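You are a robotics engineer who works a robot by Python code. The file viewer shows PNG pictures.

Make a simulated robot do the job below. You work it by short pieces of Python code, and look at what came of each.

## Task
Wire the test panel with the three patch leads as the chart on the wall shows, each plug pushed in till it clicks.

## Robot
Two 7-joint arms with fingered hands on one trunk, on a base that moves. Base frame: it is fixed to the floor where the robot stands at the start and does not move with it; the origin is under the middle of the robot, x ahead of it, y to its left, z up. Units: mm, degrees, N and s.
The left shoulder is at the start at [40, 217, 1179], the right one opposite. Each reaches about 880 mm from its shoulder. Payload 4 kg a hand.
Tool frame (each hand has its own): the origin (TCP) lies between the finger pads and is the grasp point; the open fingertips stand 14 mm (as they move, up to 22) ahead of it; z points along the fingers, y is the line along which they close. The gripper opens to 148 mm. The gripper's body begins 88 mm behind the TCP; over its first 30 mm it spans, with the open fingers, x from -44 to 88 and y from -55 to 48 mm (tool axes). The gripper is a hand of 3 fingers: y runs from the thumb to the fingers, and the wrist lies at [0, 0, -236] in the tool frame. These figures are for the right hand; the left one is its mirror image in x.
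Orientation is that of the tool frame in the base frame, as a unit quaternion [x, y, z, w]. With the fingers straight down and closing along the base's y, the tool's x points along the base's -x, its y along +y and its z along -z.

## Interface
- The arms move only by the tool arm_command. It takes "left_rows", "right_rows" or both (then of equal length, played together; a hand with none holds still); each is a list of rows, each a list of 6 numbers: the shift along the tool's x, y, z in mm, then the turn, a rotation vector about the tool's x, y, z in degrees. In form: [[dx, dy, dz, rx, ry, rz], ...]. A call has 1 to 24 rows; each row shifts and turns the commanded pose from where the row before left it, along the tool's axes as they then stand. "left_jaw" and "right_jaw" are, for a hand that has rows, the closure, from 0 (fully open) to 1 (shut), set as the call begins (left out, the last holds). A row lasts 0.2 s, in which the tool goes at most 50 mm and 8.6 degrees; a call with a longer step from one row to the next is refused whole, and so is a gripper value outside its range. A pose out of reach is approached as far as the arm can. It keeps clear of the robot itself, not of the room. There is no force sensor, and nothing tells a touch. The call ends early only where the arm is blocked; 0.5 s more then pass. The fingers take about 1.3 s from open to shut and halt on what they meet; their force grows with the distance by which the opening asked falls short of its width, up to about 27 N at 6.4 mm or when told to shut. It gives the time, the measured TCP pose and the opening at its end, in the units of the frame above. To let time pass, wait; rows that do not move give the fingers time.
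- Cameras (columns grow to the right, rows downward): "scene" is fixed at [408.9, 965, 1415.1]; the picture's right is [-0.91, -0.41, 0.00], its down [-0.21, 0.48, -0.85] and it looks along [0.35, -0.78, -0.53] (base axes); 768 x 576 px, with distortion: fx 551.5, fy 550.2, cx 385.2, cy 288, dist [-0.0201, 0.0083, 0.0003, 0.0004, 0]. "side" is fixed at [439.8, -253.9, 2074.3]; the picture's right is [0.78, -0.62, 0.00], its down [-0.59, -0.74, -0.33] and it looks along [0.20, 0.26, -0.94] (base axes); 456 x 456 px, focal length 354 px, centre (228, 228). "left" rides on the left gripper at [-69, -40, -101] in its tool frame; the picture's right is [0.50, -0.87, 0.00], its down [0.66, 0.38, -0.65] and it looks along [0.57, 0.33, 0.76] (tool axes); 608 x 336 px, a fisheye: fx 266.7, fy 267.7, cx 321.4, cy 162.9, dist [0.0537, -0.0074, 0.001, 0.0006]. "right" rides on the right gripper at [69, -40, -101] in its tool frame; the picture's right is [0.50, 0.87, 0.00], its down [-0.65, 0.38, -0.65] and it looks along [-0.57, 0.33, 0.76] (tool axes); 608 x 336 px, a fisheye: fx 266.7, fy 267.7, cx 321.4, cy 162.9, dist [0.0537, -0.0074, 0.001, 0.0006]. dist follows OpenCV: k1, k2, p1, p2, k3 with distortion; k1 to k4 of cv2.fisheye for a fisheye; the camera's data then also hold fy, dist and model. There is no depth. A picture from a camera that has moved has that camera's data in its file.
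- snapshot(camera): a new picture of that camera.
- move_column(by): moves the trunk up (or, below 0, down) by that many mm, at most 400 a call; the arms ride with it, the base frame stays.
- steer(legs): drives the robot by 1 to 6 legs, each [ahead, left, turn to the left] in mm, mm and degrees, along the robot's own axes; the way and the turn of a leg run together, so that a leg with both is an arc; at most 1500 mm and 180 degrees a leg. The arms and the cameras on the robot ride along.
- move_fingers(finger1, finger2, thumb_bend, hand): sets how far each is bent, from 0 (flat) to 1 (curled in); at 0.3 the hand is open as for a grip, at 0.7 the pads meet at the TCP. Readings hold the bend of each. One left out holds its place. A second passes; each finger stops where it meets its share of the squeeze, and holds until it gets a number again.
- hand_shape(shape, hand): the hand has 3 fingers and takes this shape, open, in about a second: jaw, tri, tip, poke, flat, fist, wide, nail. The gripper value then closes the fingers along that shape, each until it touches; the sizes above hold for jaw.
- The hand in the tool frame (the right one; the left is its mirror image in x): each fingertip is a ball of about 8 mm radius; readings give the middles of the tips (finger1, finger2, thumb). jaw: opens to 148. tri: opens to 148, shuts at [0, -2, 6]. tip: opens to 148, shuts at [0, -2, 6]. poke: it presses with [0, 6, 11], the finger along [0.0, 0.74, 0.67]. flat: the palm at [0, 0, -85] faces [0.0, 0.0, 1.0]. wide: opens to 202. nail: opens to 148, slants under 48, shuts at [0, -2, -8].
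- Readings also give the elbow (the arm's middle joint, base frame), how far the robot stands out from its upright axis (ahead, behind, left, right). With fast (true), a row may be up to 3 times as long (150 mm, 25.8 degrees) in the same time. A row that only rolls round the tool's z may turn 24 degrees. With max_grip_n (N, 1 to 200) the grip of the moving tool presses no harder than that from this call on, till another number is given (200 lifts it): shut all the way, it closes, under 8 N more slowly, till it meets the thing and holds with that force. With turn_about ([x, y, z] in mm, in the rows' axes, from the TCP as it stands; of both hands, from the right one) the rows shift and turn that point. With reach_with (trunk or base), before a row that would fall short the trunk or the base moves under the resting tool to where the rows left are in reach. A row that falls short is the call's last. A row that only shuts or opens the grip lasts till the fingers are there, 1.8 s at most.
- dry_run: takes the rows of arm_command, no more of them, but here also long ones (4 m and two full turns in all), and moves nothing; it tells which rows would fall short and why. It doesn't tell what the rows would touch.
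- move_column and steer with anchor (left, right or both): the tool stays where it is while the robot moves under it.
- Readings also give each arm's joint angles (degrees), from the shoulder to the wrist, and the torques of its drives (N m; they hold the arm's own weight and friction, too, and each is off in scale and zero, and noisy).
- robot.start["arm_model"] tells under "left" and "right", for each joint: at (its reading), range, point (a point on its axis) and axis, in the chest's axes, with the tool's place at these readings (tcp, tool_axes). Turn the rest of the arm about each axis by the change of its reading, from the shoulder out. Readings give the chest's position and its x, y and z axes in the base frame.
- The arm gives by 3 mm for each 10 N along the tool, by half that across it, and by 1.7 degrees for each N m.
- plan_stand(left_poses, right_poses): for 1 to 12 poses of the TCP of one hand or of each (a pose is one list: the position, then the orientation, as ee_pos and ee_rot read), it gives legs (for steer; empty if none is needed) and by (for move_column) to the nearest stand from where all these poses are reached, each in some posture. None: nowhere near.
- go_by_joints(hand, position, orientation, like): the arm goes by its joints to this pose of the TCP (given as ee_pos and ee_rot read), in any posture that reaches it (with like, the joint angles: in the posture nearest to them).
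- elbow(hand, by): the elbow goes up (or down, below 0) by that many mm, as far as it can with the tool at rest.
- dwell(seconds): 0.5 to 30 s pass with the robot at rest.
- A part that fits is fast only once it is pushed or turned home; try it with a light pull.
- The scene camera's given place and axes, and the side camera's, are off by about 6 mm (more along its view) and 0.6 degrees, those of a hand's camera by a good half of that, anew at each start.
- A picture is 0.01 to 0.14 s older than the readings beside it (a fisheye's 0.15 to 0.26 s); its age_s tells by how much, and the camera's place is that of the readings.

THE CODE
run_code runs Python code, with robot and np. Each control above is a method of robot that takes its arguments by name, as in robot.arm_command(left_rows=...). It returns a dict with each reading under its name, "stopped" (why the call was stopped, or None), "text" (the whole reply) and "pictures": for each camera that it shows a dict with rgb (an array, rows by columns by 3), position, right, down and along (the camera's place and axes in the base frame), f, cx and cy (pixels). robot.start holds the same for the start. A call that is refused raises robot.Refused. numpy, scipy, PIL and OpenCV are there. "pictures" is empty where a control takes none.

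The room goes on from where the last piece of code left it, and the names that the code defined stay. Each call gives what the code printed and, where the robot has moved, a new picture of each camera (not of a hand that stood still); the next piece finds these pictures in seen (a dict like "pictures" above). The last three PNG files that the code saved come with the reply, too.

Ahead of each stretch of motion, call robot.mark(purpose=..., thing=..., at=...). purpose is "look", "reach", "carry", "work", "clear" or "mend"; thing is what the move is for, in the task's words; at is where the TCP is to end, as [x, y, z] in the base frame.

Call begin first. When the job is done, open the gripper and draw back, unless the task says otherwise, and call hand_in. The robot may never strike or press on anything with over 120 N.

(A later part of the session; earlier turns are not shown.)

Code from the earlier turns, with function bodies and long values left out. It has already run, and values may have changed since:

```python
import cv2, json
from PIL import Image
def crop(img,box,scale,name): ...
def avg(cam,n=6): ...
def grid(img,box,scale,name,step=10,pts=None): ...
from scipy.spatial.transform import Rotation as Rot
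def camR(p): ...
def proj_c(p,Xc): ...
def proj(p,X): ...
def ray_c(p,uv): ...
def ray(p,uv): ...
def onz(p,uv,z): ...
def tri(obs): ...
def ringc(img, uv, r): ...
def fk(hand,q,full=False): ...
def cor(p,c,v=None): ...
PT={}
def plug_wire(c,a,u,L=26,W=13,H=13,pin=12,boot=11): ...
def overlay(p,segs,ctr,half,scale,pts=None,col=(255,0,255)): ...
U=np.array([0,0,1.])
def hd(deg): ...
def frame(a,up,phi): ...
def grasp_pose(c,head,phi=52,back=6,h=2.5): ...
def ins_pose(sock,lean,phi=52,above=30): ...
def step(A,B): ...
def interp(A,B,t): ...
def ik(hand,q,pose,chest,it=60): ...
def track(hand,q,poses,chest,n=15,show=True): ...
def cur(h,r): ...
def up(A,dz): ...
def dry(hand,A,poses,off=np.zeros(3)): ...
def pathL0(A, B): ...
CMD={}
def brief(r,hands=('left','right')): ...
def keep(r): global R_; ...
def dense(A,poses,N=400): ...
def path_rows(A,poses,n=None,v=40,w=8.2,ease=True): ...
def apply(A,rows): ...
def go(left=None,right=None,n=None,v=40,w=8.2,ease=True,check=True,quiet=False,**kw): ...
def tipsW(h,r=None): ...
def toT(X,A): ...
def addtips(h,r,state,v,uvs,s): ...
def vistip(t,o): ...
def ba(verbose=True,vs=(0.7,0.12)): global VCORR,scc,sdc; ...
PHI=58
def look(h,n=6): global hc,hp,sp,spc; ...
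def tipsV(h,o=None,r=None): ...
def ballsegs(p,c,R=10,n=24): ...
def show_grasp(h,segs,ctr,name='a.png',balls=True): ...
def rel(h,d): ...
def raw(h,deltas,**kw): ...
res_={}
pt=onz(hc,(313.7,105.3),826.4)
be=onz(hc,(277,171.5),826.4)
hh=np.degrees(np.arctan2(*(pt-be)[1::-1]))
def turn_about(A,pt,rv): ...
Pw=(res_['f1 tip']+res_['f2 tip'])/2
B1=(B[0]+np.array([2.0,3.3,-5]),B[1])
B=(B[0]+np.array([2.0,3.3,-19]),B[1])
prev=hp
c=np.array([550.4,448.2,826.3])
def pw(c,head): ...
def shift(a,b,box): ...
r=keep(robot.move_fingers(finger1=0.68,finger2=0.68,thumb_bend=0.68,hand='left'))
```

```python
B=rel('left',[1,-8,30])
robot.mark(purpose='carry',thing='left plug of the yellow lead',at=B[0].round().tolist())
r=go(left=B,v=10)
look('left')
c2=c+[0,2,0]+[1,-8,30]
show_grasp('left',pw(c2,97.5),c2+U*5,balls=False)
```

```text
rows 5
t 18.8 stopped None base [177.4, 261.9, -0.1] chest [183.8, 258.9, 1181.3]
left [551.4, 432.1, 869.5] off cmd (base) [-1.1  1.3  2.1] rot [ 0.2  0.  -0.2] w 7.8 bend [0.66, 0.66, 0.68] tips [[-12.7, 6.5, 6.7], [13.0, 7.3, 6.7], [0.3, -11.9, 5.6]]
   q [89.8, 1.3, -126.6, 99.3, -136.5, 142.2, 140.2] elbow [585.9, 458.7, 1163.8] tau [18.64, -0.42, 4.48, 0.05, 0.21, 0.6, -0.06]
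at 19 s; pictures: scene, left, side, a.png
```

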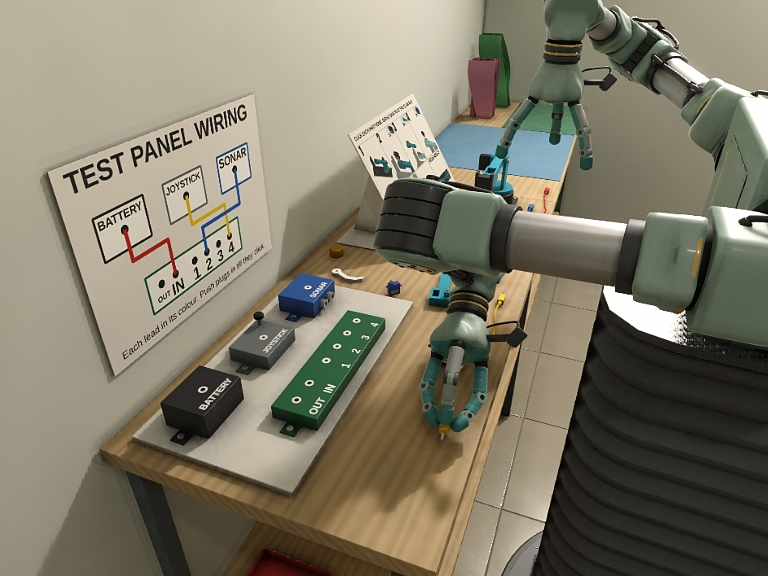

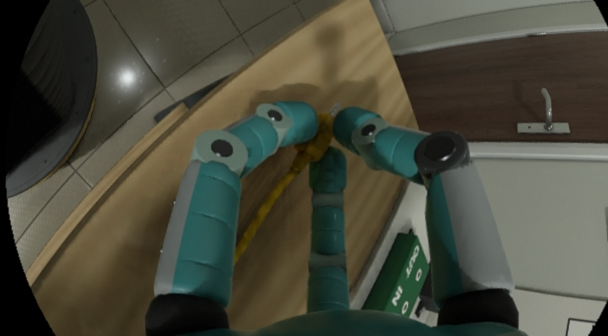

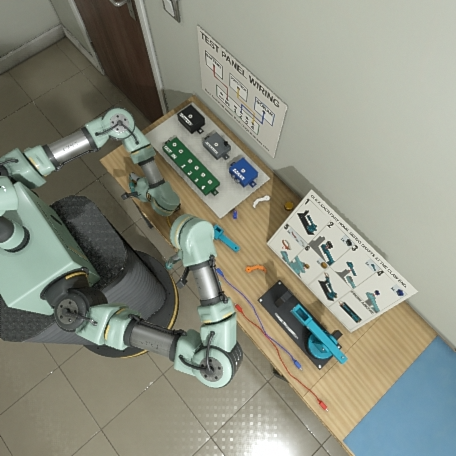

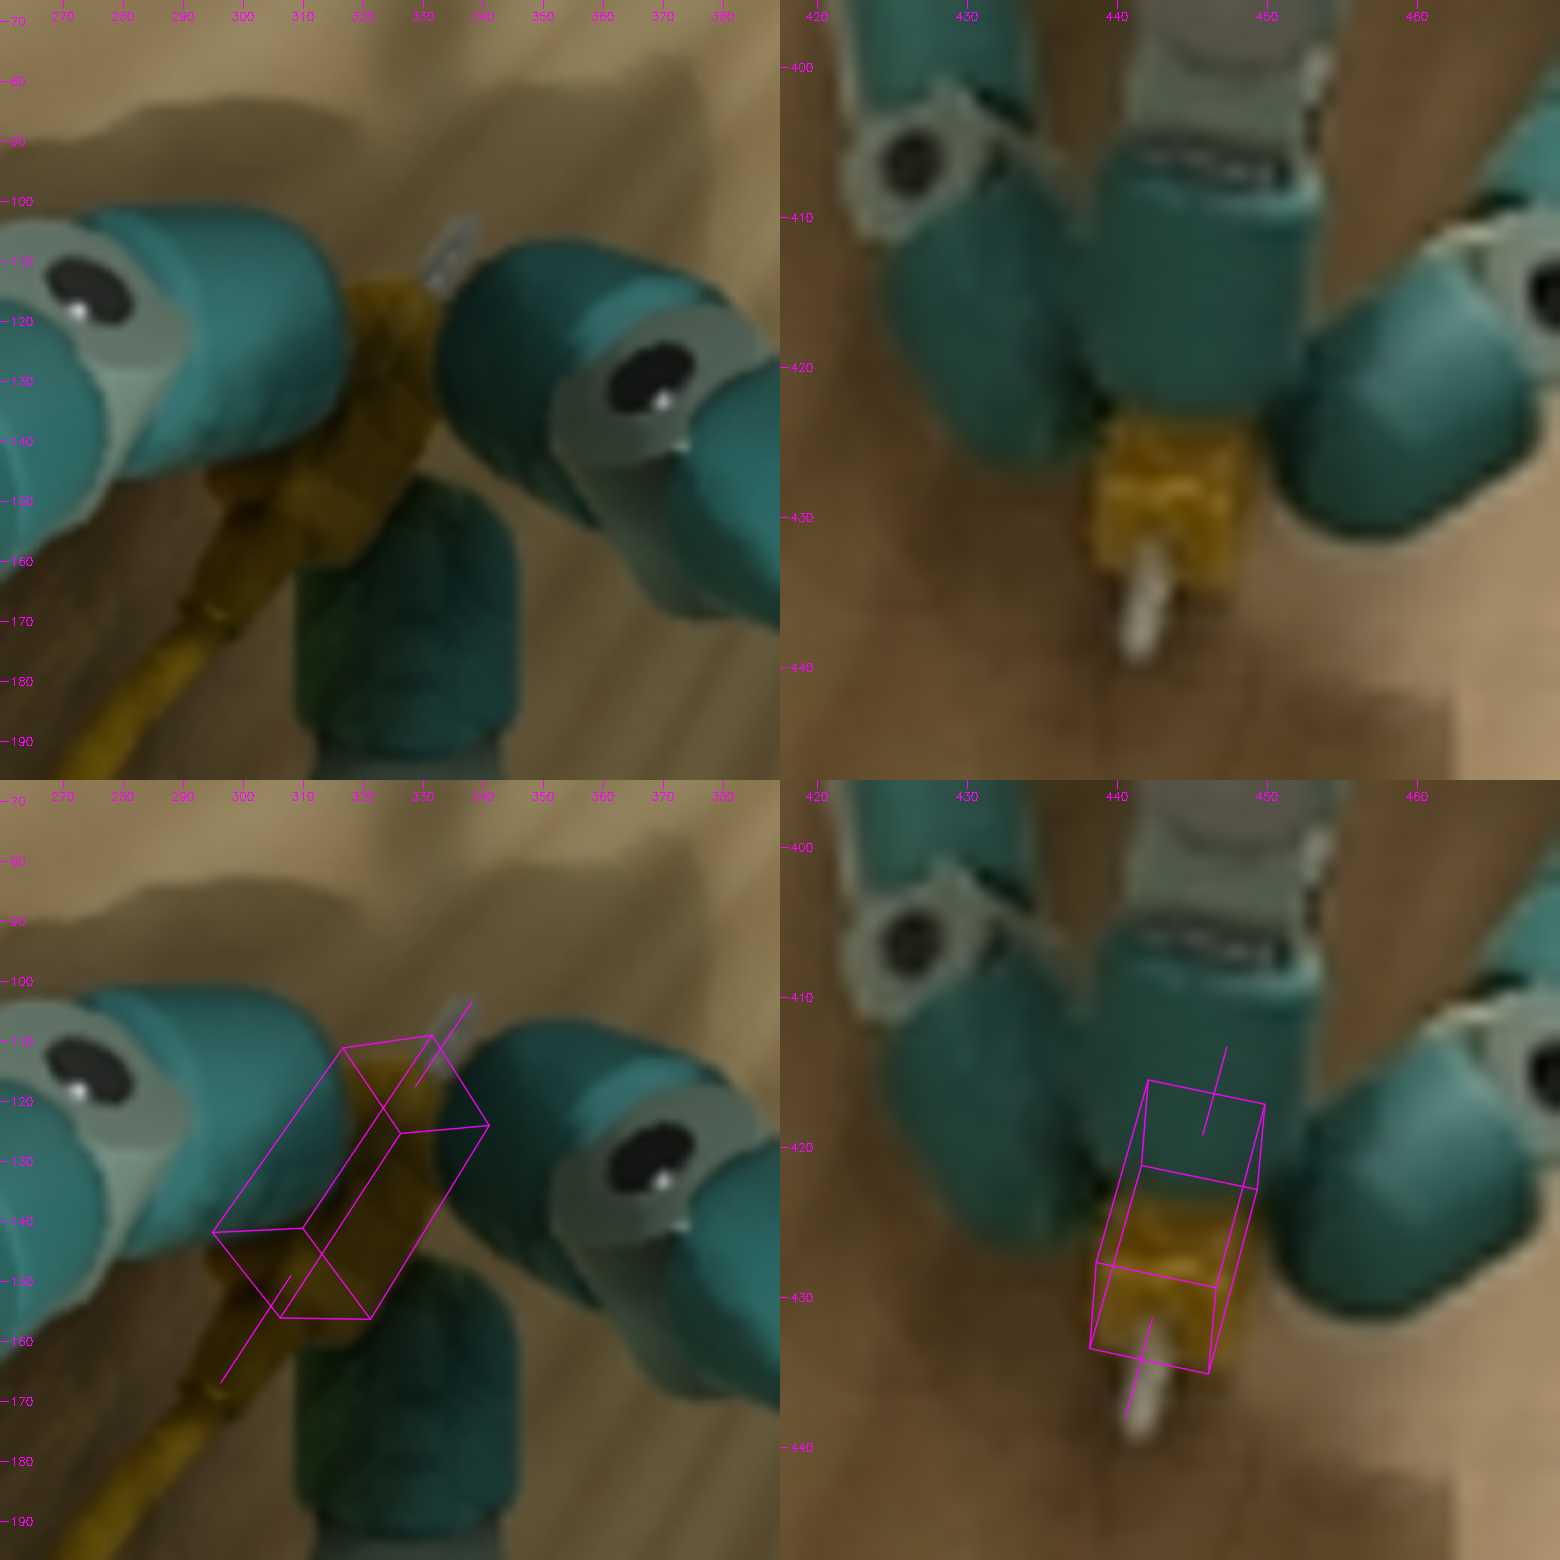

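```python
# nominal mounts in the tool frame
s3=np.sqrt(3)/2; al,dn=0.7568,0.6536
MOUNT={'left':dict(position=np.array([-68.6,-39.6,-100.6]),right=np.array([0.5,-s3,0]),down=np.array([s3*al,0.5*al,-dn]),along=np.array([s3*dn,0.5*dn,al])),
       'right':dict(position=np.array([68.6,-39.6,-100.6]),right=np.array([0.5,s3,0]),down=np.array([-s3*al,0.5*al,-dn]),along=np.array([-s3*dn,0.5*dn,al]))}
def toolcam(h,p):
    q=dict(p); q.update(MOUNT[h]); return cor(q,h)
def pose_from_cam(h,p):
    Q=camR(p)@camR(MOUNT[h]).T; return p['position']-Q@MOUNT[h]['position'],Q
def best_pose(h,p,r=None):
    r=r or R_; A=cur(h,r); B=pose_from_cam(h,p); return interp(A,B,0.5)
def in_tool(q,A):
    o=dict(q); o['position']=toT(q['position'],A)[0]
    for k in('right','down','along'): o[k]=A[1].T@q[k]
    return o
A=best_pose('left',hp); tc=toolcam('left',hp); st=in_tool(spc,A)
print(A[0]-CMD['left'][0])
F={}
for k,a,b in [('f1',(457.3,424.6),(296.8,122)),('f2',(434.3,419.7),(327.5,164)),('th',(445,416.3),(353.3,127.5)),('pin',(441.3,439.3),(337.8,103.3))]:
    X,res=tri([(st,np.array(a)),(tc,np.array(b))]); F[k]=X; print(k,X,np.round(res,1).tolist())
def onx(p,uv,x):
    d=ray(p,uv); return p['position']+d*(x-p['position'][0])/d[0]
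xm=(F['f1'][0]+F['f2'][0])/2
pt=onx(tc,(337.8,103.3),xm); be=onx(tc,(294.8,169.5),xm); ax=(pt-be)/np.linalg.norm(pt-be)
print(xm,pt,be,np.linalg.norm(pt-be),'angle',np.degrees(np.arctan2(-ax[1],ax[2])))
a0=np.array([0,-np.sin(np.radians(32)),np.cos(np.radians(32))]); n0=np.cross([1,0,0],a0)
for k in('f1','f2','th'): print(k,'behind pin tip',(F['pin']-F[k])@a0,'above axis',(F[k]-F['pin'])@n0)
```

```text
[-0.76  1.1   1.69]
f1 [-15.19   8.96   9.52] [[-0.8, -0.6], [-1.6, -2.2]]
f2 [16.77  9.2   9.45] [[-0.4, -0.5], [-0.9, -1.2]]
th [  0.83 -14.2    7.34] [[-0.4, -0.4], [-1.0, -1.3]]
pin [ 0.27 -7.57 37.43] [[-0.5, -0.4], [-0.8, -1.1]]
0.7876720793291847 [ 0.79 -7.8  36.67] [ 0.79 18.32 -6.26] 50.24315995385135 angle 31.32223732587882
f1 behind pin tip 32.42805982582374 above axis 0.7718911582251621
f2 behind pin tip 32.62129727335701 above axis 0.6024415623936576
th behind pin tip 22.002361654396164 above axis 21.568166132423645
at 19 s; pictures: none, as the robot has not moved
```

```python
r=keep(robot.move_fingers(thumb_bend=0.705,hand='left')); brief(r,['left'])
PIN=np.array([0,8.7,8.8])
def hold_pose(P,lean,phi=58):
    Q=frame(-U,hd(lean),phi); return np.array(P,float)-Q@PIN,Q
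waitL=hold_pose([556,395,890],102)
gR=grasp_pose(PT['yR'],-88,PHI,back=7.5,h=1.0)
preR=up(gR,40)
midR=interp(CMD['right'],preR,0.5); midR=(midR[0]+np.array([0,-15,25]),midR[1])
n=max(len(path_rows(CMD['left'],[waitL])),len(path_rows(CMD['right'],[midR,preR]))); print(n)
t=robot.dry_run(left_rows=[x.tolist() for x in path_rows(CMD['left'],[waitL],n)],right_rows=[x.tolist() for x in path_rows(CMD['right'],[midR,preR],n)])
print(t['text'])
look('left'); show_grasp('left',[],c2+U*5,balls=False)
```

```text
t 19.6 stopped None base [177.4, 261.9, -0.1] chest [183.8, 258.9, 1181.3]
left [551.4, 432.1, 869.4] off cmd (base) [-1.1  1.3  2. ] rot [ 0.3 -0.  -0.1] w 4.7 bend [0.66, 0.66, 0.7] tips [[-12.7, 6.5, 6.7], [13.0, 7.3, 6.7], [0.0, -8.1, 6.0]]
   q [89.8, 1.2, -126.6, 99.3, -136.5, 142.2, 140.2] elbow [585.9, 458.7, 1163.8] tau [18.03, 0.04, 4.68, 0.51, 0.16, 0.61, -0.02]
12
every row is in reach
left fingertips at the last pose, as now bent (base frame): [[542.0, 395.0, 892.0], [567.0, 400.0, 892.0], [552.0, 411.0, 885.0]]
right fingertips at the last pose, as now bent (base frame): [[494.0, 63.0, 844.0], [636.0, 69.0, 844.0], [567.0, 1.0, 948.0]]
at 20 s; pictures: scene, left, side, a.png
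```

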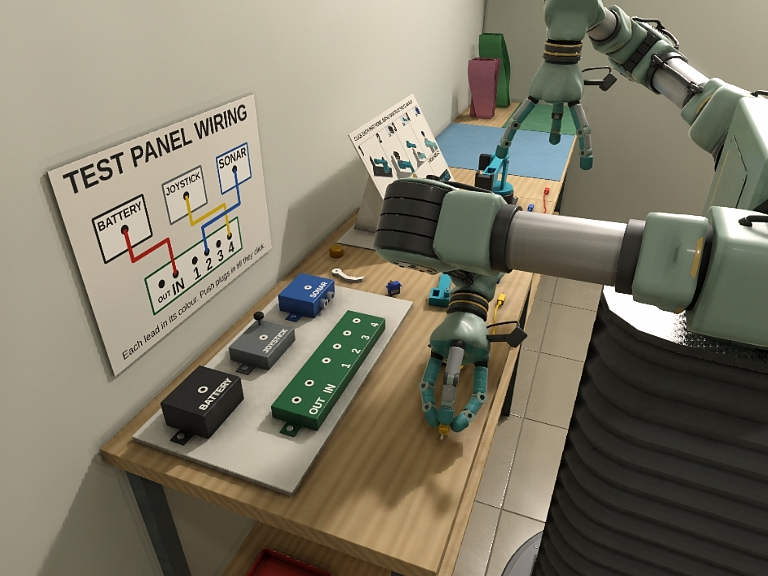

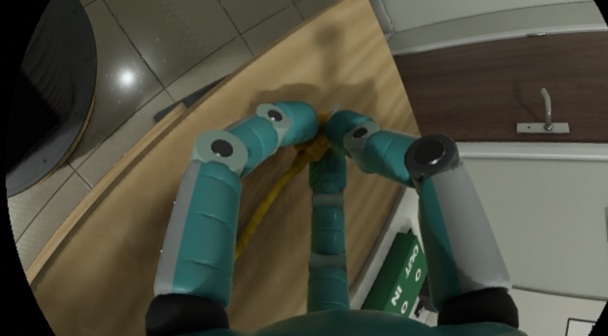

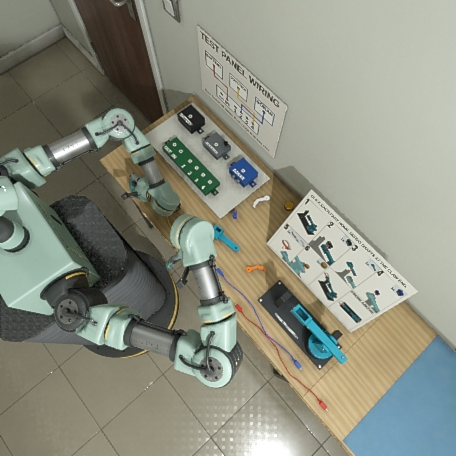

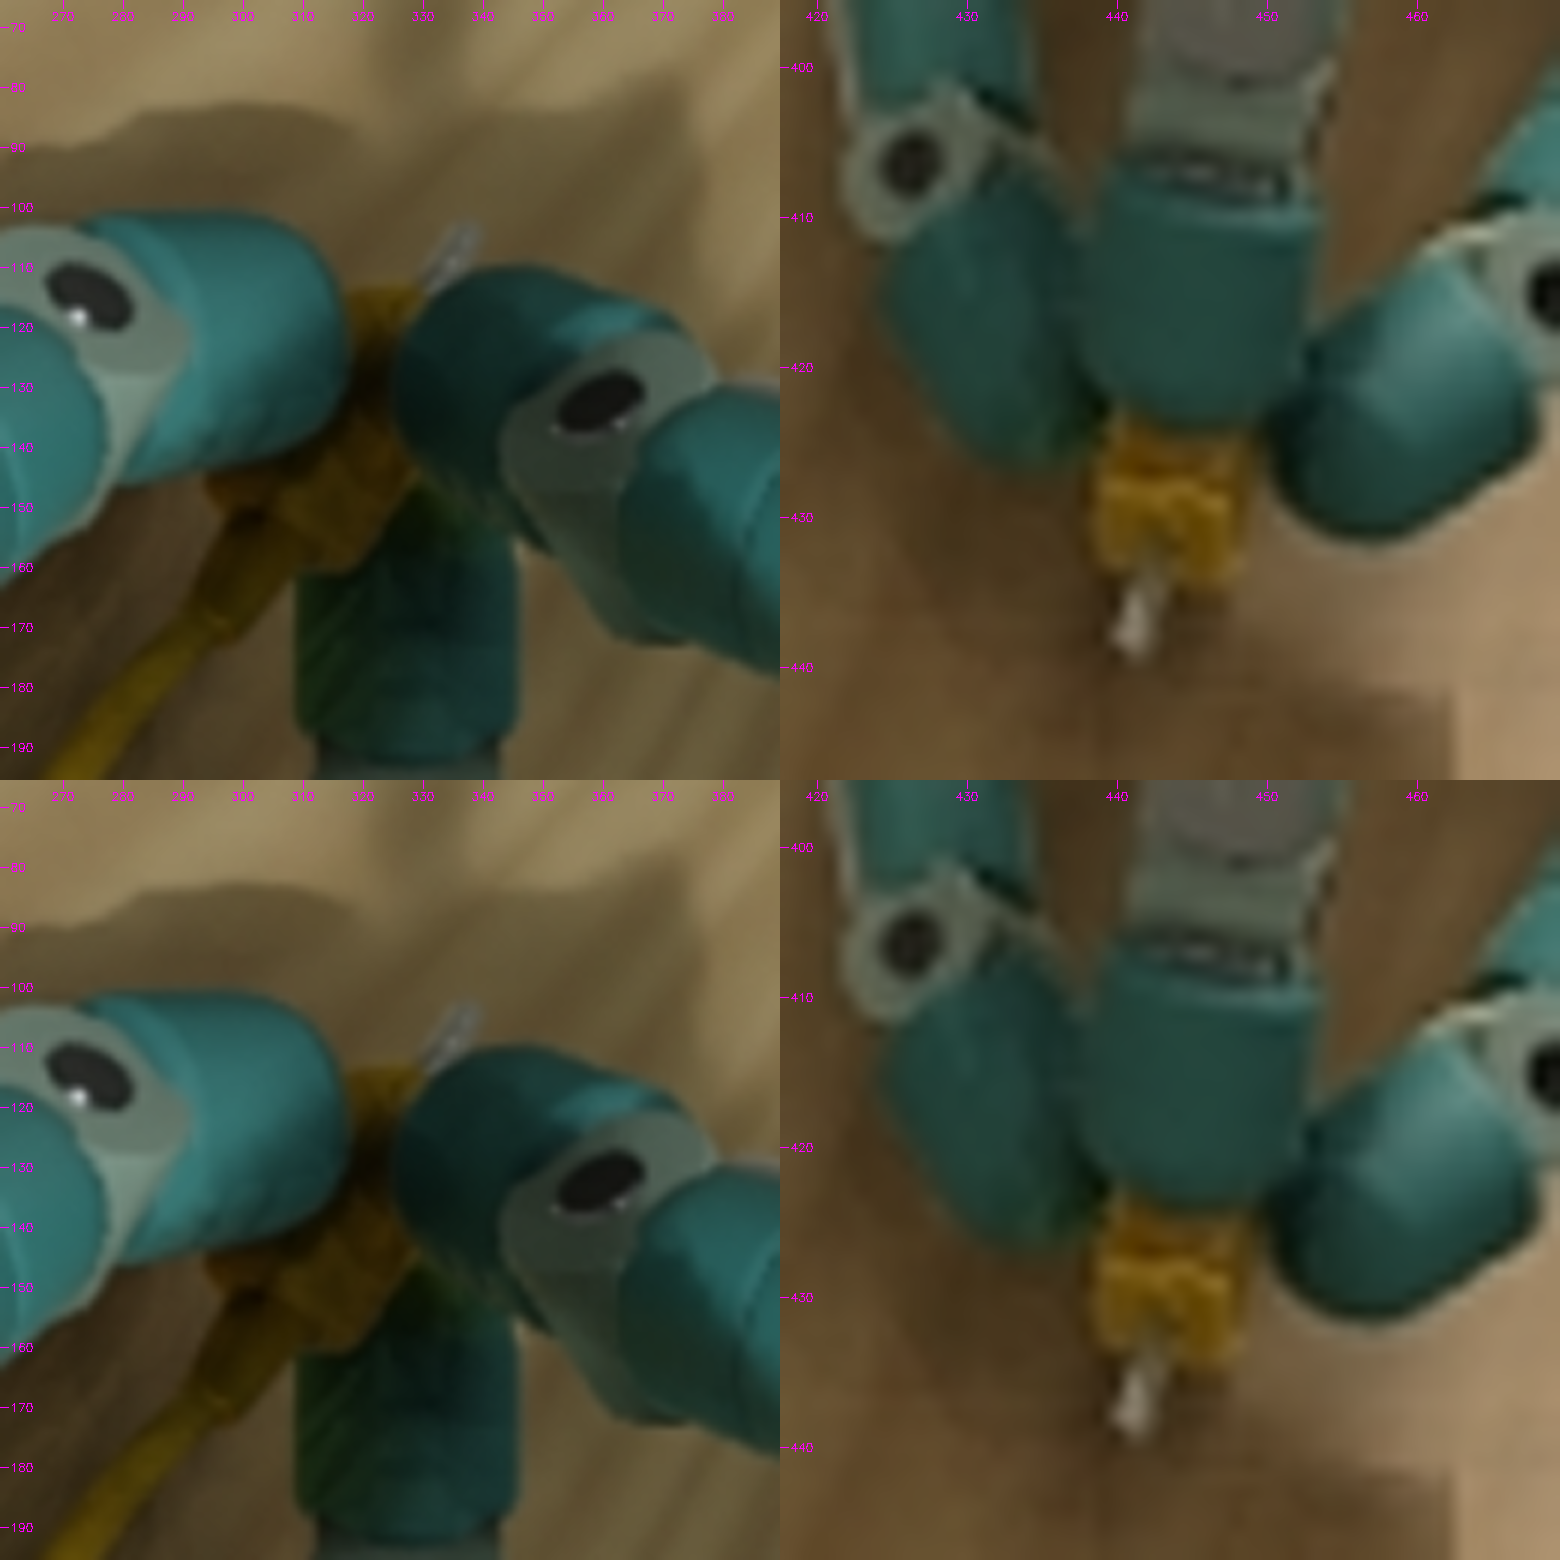

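```python
def back(A,d,dz=0): return A[0]-A[1][:,2]*d+U*dz,A[1]
preR=back(gR,42,6)
midR=interp(CMD['right'],preR,0.5); midR=(midR[0]+np.array([0,-25,25]),midR[1])
robot.mark(purpose='reach',thing='right plug of the yellow lead',at=gR[0].round().tolist())
r=go(left=waitL,right=[midR,preR],n=15,right_jaw=0.83)
look('right'); lp=avg('left')
show_grasp('right',pw(PT['yR'],-88),PT['yR'],balls=False)
a=grid(lp['rgb'],(265,75,395,205),6,None); b=overlay(spc,[],CMD['left'][0]-U*0,65,6)
Image.fromarray(np.hstack([a,b])).save('b.png')
```

```text
rows 15
t 24.0 stopped None base [177.4, 261.9, -0.1] chest [183.7, 261.5, 1177.5]
left [551.4, 408.0, 893.6] off cmd (base) [-2.1  1.2  0.7] rot [ 0.4 -0.   0.2] w 3.9 bend [0.66, 0.66, 0.7] tips [[-12.6, 7.3, 7.3], [12.1, 6.3, 6.8], [0.4, -7.0, 7.1]]
   q [56.4, 59.8, -66.5, 134.2, -123.7, 77.0, 149.9] elbow [402.8, 777.1, 1074.9] tau [12.25, 4.46, 6.22, 2.05, 0.07, -0.18, 0.06]
right [565.1, 86.2, 870.9] off cmd (base) [1.2 1.2 3. ] rot [-0.1 -0.2  0.1] w 25.9 bend [0.64, 0.64, 0.63] tips [[18.8, 10.4, 5.8], [-17.7, 9.7, 5.7], [0.4, -20.9, 5.8]]
   q [91.6, -0.1, -128.3, 103.6, -141.0, 140.9, 137.2] elbow [581.9, 67.0, 1167.8] tau [17.98, -0.08, 5.13, 0.34, 0.29, 0.44, -0.12]
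at 24 s; pictures: scene, right, left, side, a.png, b.png
```

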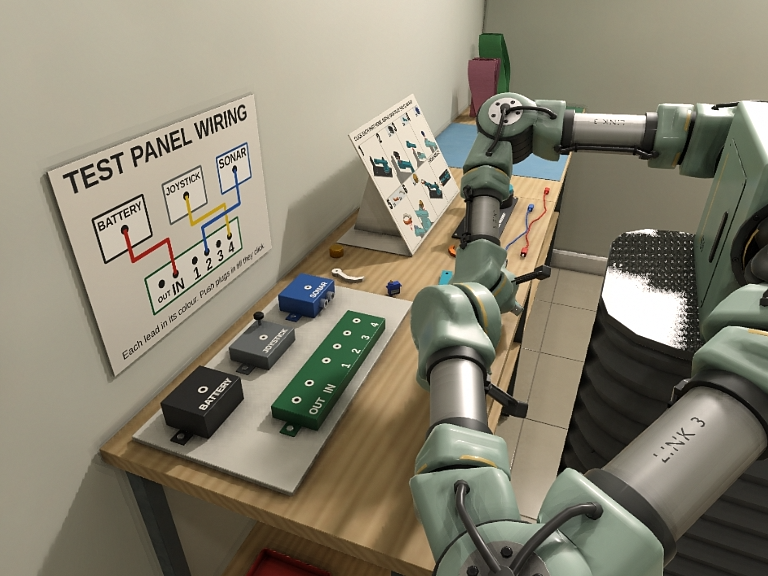

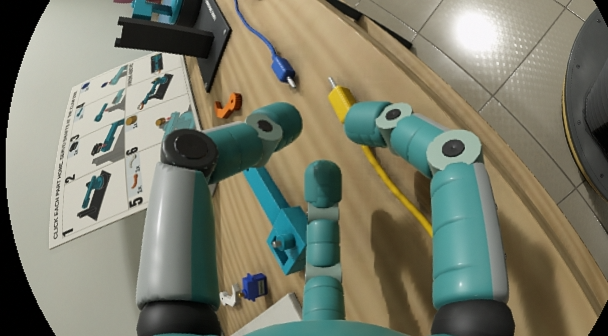

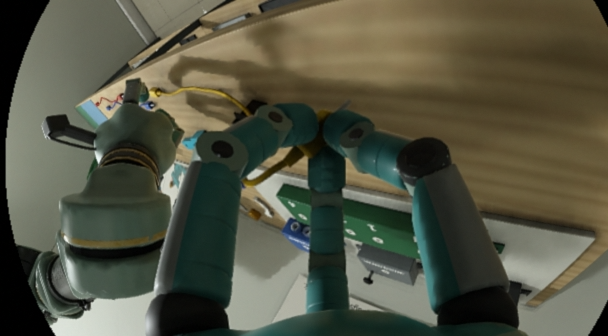

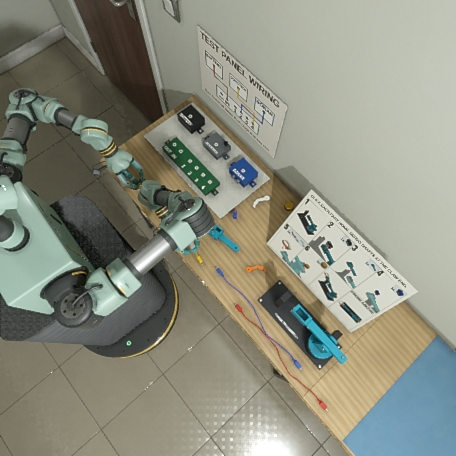

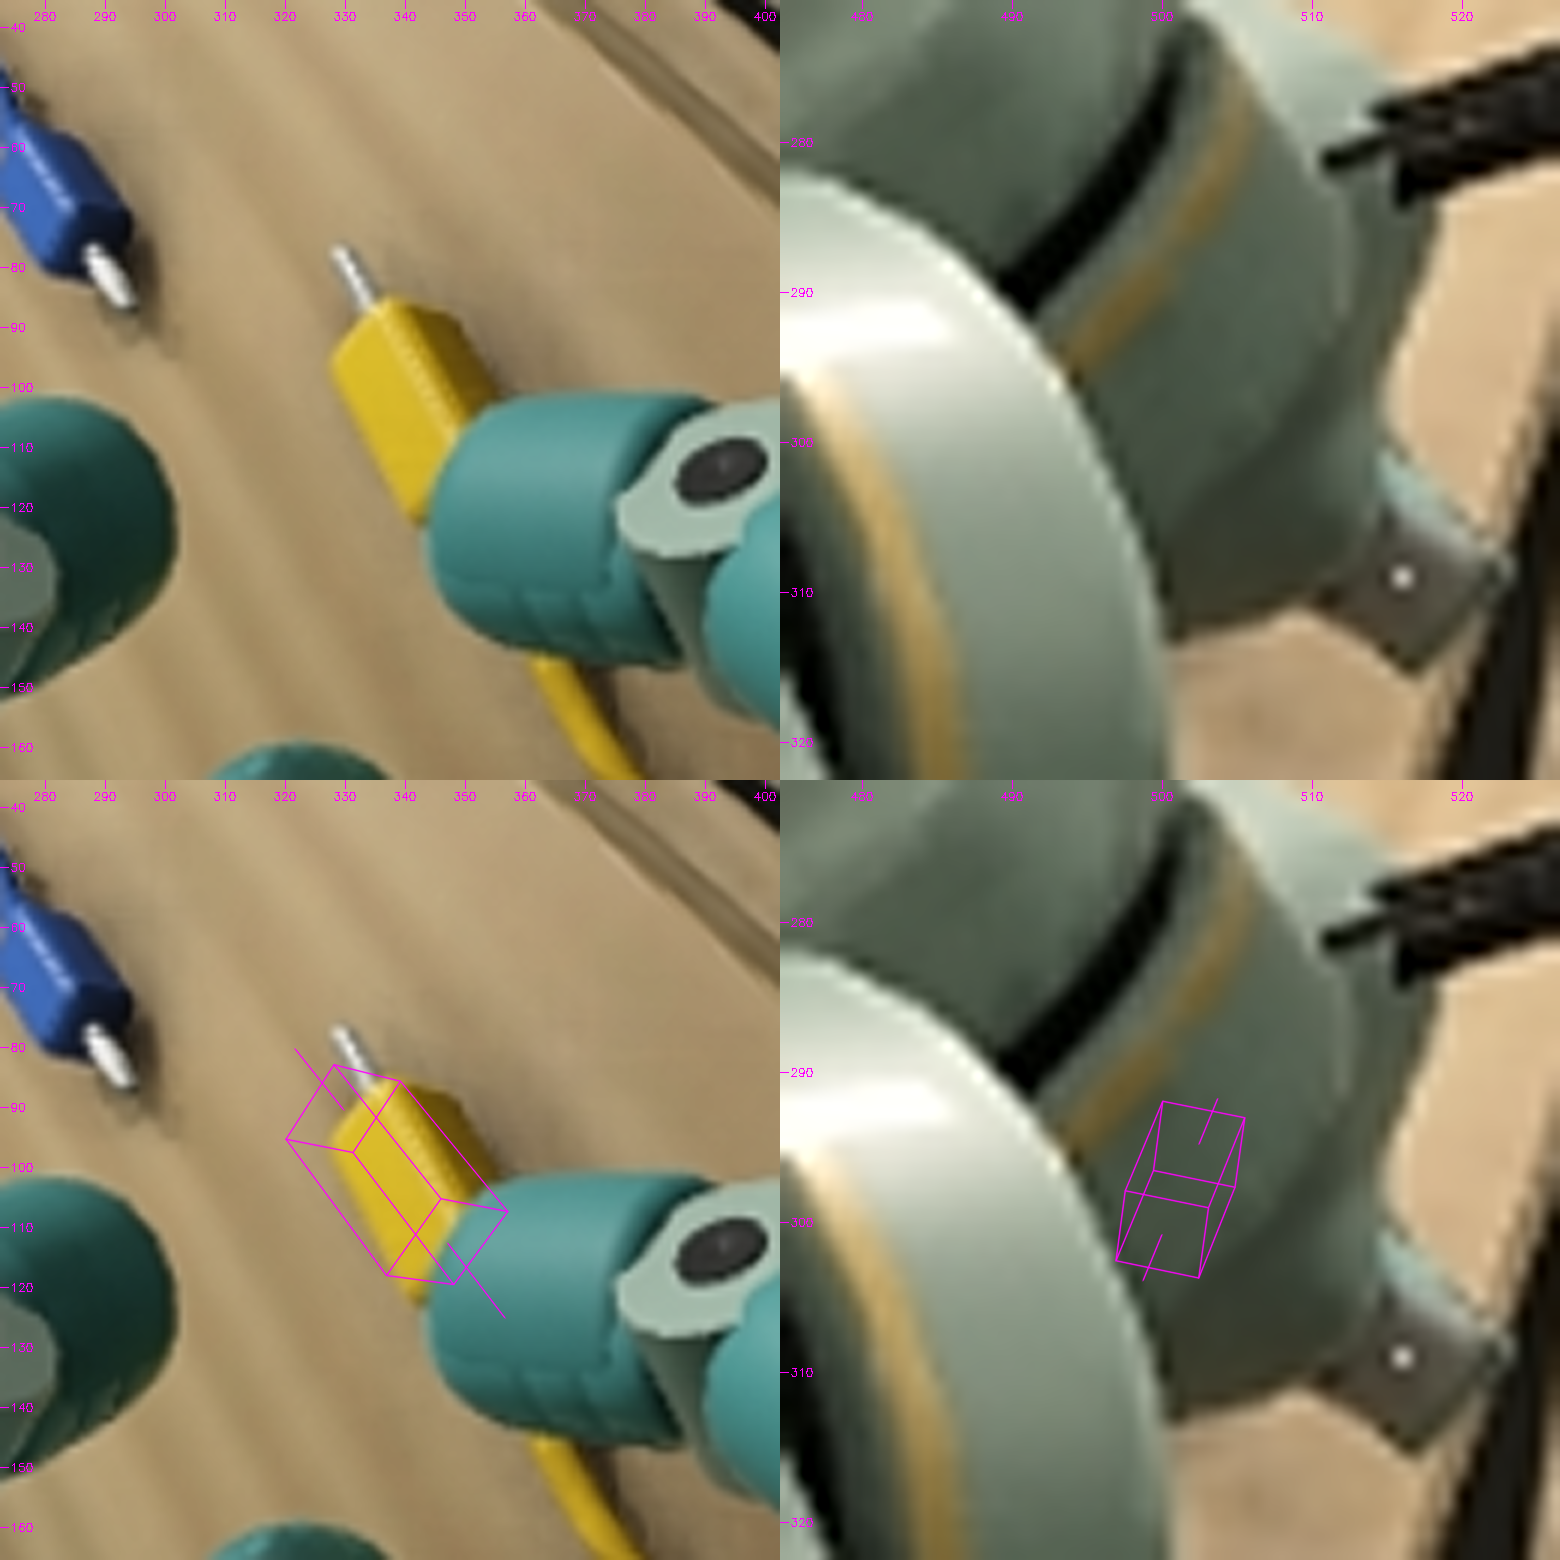

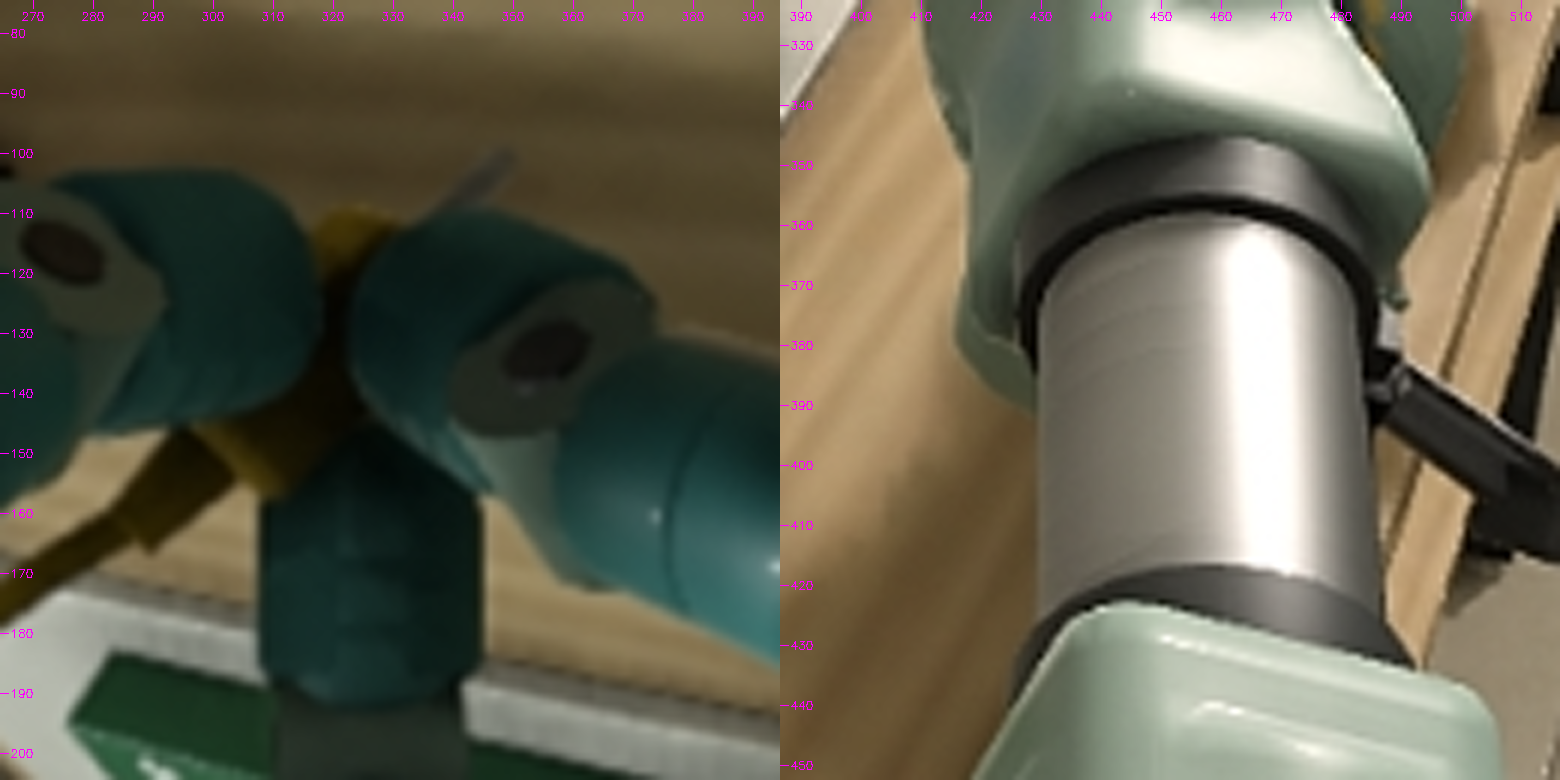

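```python
def plug_in_hand(h,p,pin,boot,xm=0.5):
    tc=toolcam(h,p); pt=onx(tc,pin,xm); be=onx(tc,boot,xm); ax=(pt-be)/np.linalg.norm(pt-be)
    ang=np.degrees(np.arctan2(-ax[1],ax[2])); n=np.cross([1,0,0],ax)
    P=np.array([xm,6.9,6.7])
    print('pin',pt,'boot',be,'len %.1f angle %.1f'%(np.linalg.norm(pt-be),ang),'reported pinch: behind tip %.1f above axis %.1f'%((pt-P)@ax,(P-pt)@n))
    return pt,ax
plug_in_hand('left',lp,(337.8,103.3),(294.8,169.5),0.8)
plug_in_hand('left',lp,(349.7,99.8),(286.7,162),0.8)
r3=hp
ks=['orange','tealhole','screw','screw2','plateFR']
print(dict(zip(ks,proj(hc,np.array([PT[k] for k in ks])).round(1).tolist())))
a=overlay(hc,pw(PT['bL'],92),PT['bL'],30,10)
b=overlay(hc,[],PT['orange'],30,10,proj(hc,PT['orange']))
c_=overlay(hc,[],PT['screw'],30,10,proj(hc,np.array([PT['screw'],PT['screw2']])))
d=overlay(hc,[],PT['plateFR'],30,10,proj(hc,PT['plateFR']))
Image.fromarray(np.vstack([np.hstack([a,b]),np.hstack([c_,d])])).save('a.png')
grid(lp['rgb'],(40,50,330,260),5,'b.png',20)
```

```text
pin [ 0.8  -7.79 36.69] boot [ 0.8  18.33 -6.24] len 50.3 angle 31.3 reported pinch: behind tip 33.3 above axis 3.0
pin [  0.8  -15.36  34.01] boot [ 0.8  24.27  2.81] len 50.4 angle 51.8 reported pinch: behind tip 34.4 above axis 7.7
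{'orange': [232.6, 102.1], 'tealhole': [248.3, 168.8], 'screw': [224.6, 32.4], 'screw2': [205.9, 85.8], 'plateFR': [288.1, 293.9]}
at 24 s; pictures: a.png, b.png
```

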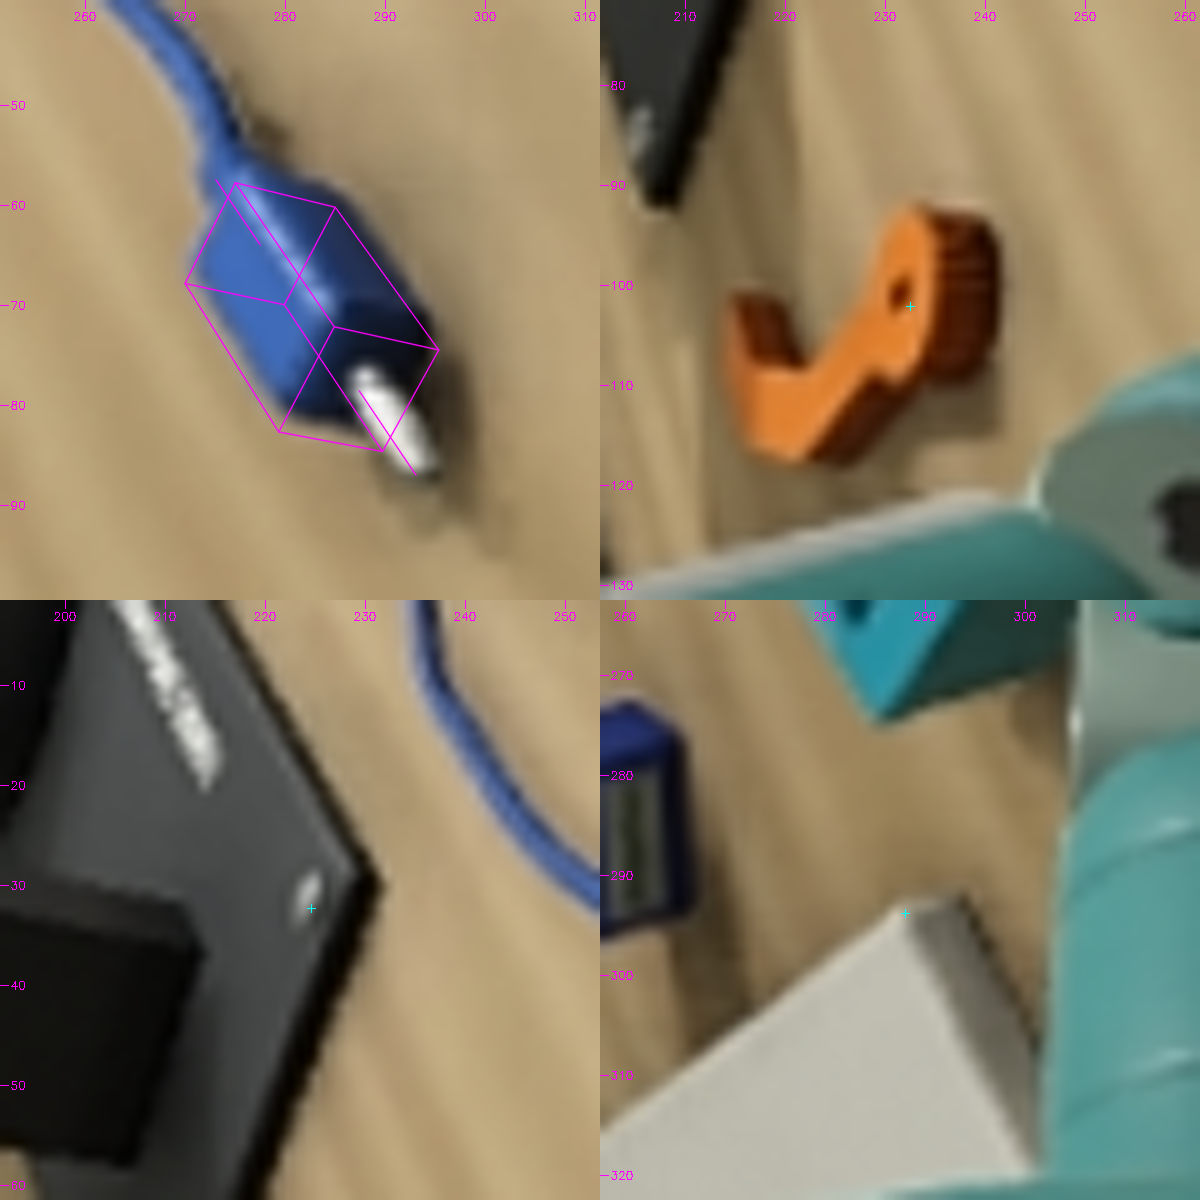

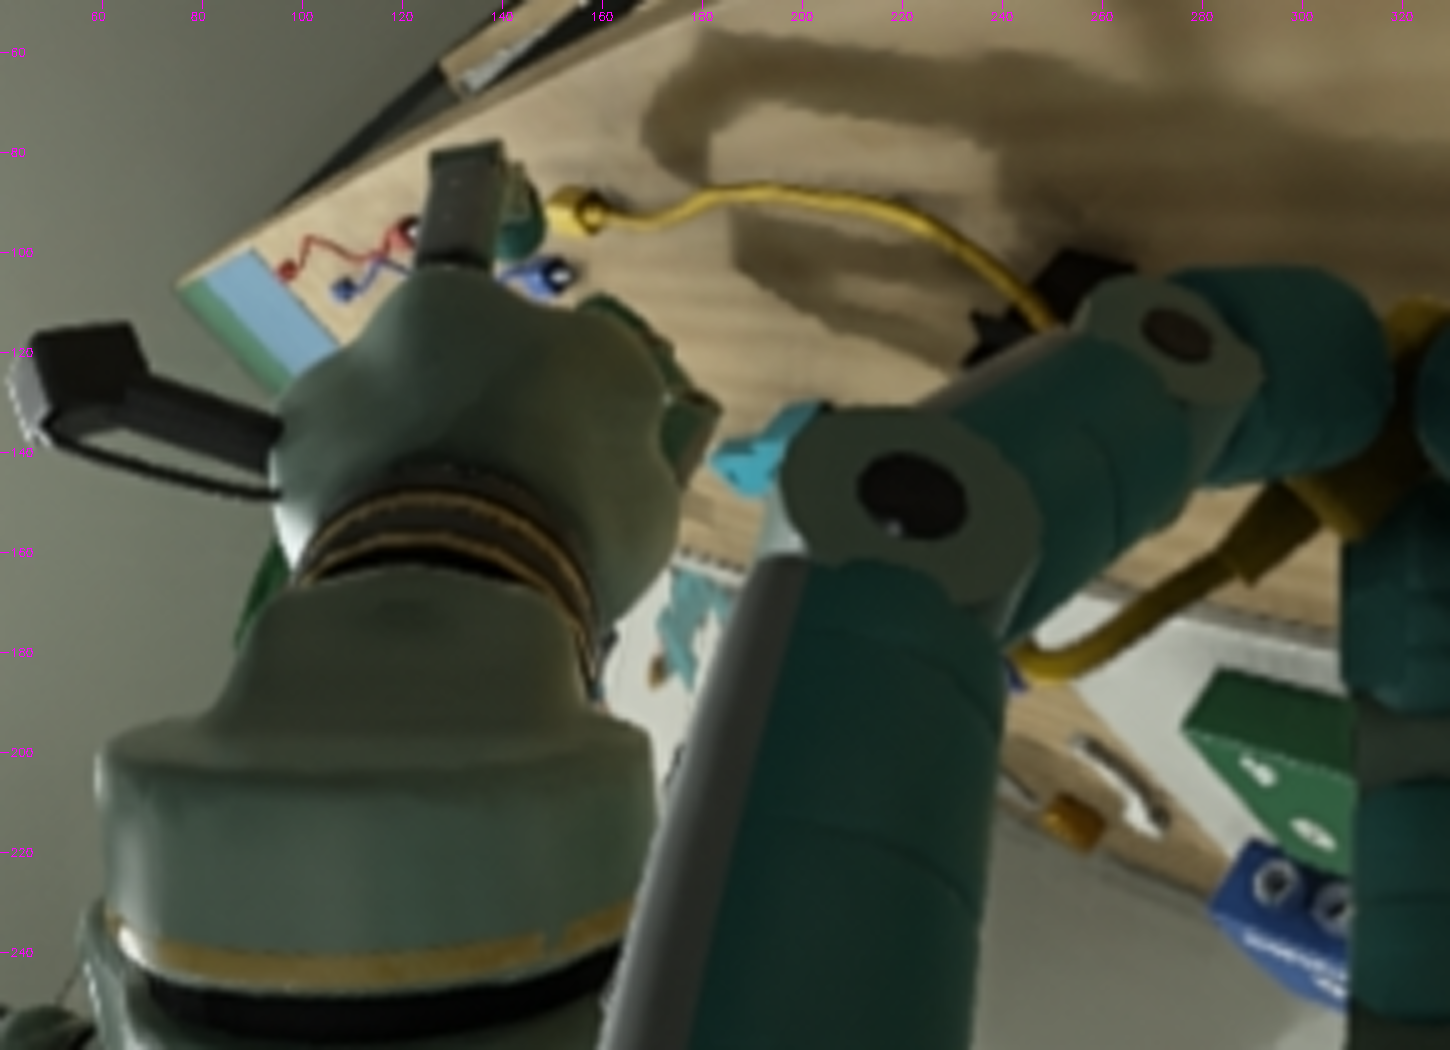

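```python
def bright(p,g=0.55):
    q=dict(p); q['rgb']=(255*(p['rgb']/255.)**g).astype(np.uint8); return q
def plug_model(pt,ax,up_=None):
    n=np.cross([1,0,0],ax) if up_ is None else up_; n=n/np.linalg.norm(n)
    c=pt-ax*25; sg=plug_wire(c,ax,n,24,11,11,13,12.5); s=np.cross(n,ax)
    for d,rr in((-12,3.6),(-24.5,3.0),(24,1.8)):
        P=[c+ax*d+rr*(np.cos(t)*n+np.sin(t)*s) for t in np.linspace(0,2*np.pi,13)]; sg+=list(zip(P[:-1],P[1:]))
    return sg
lp=avg('left',16); tc=toolcam('left',bright(lp))
pt,ax=plug_in_hand('left',lp,(349.7,99.8),(286.7,162),0.8)
ctr=np.array([0,5,12.])
Image.fromarray(np.hstack([overlay(tc,[],ctr,45,9),overlay(tc,plug_model(pt,ax),ctr,45,9)])).save('a.png')
sd2=avg('side',4)
grid(sd2['rgb'],(100,150,220,280),8,'b.png',10)
```

```text
pin [  0.8  -15.36  34.01] boot [ 0.8  24.27  2.81] len 50.4 angle 51.8 reported pinch: behind tip 34.4 above axis 7.7
at 24 s; pictures: a.png, b.png
```

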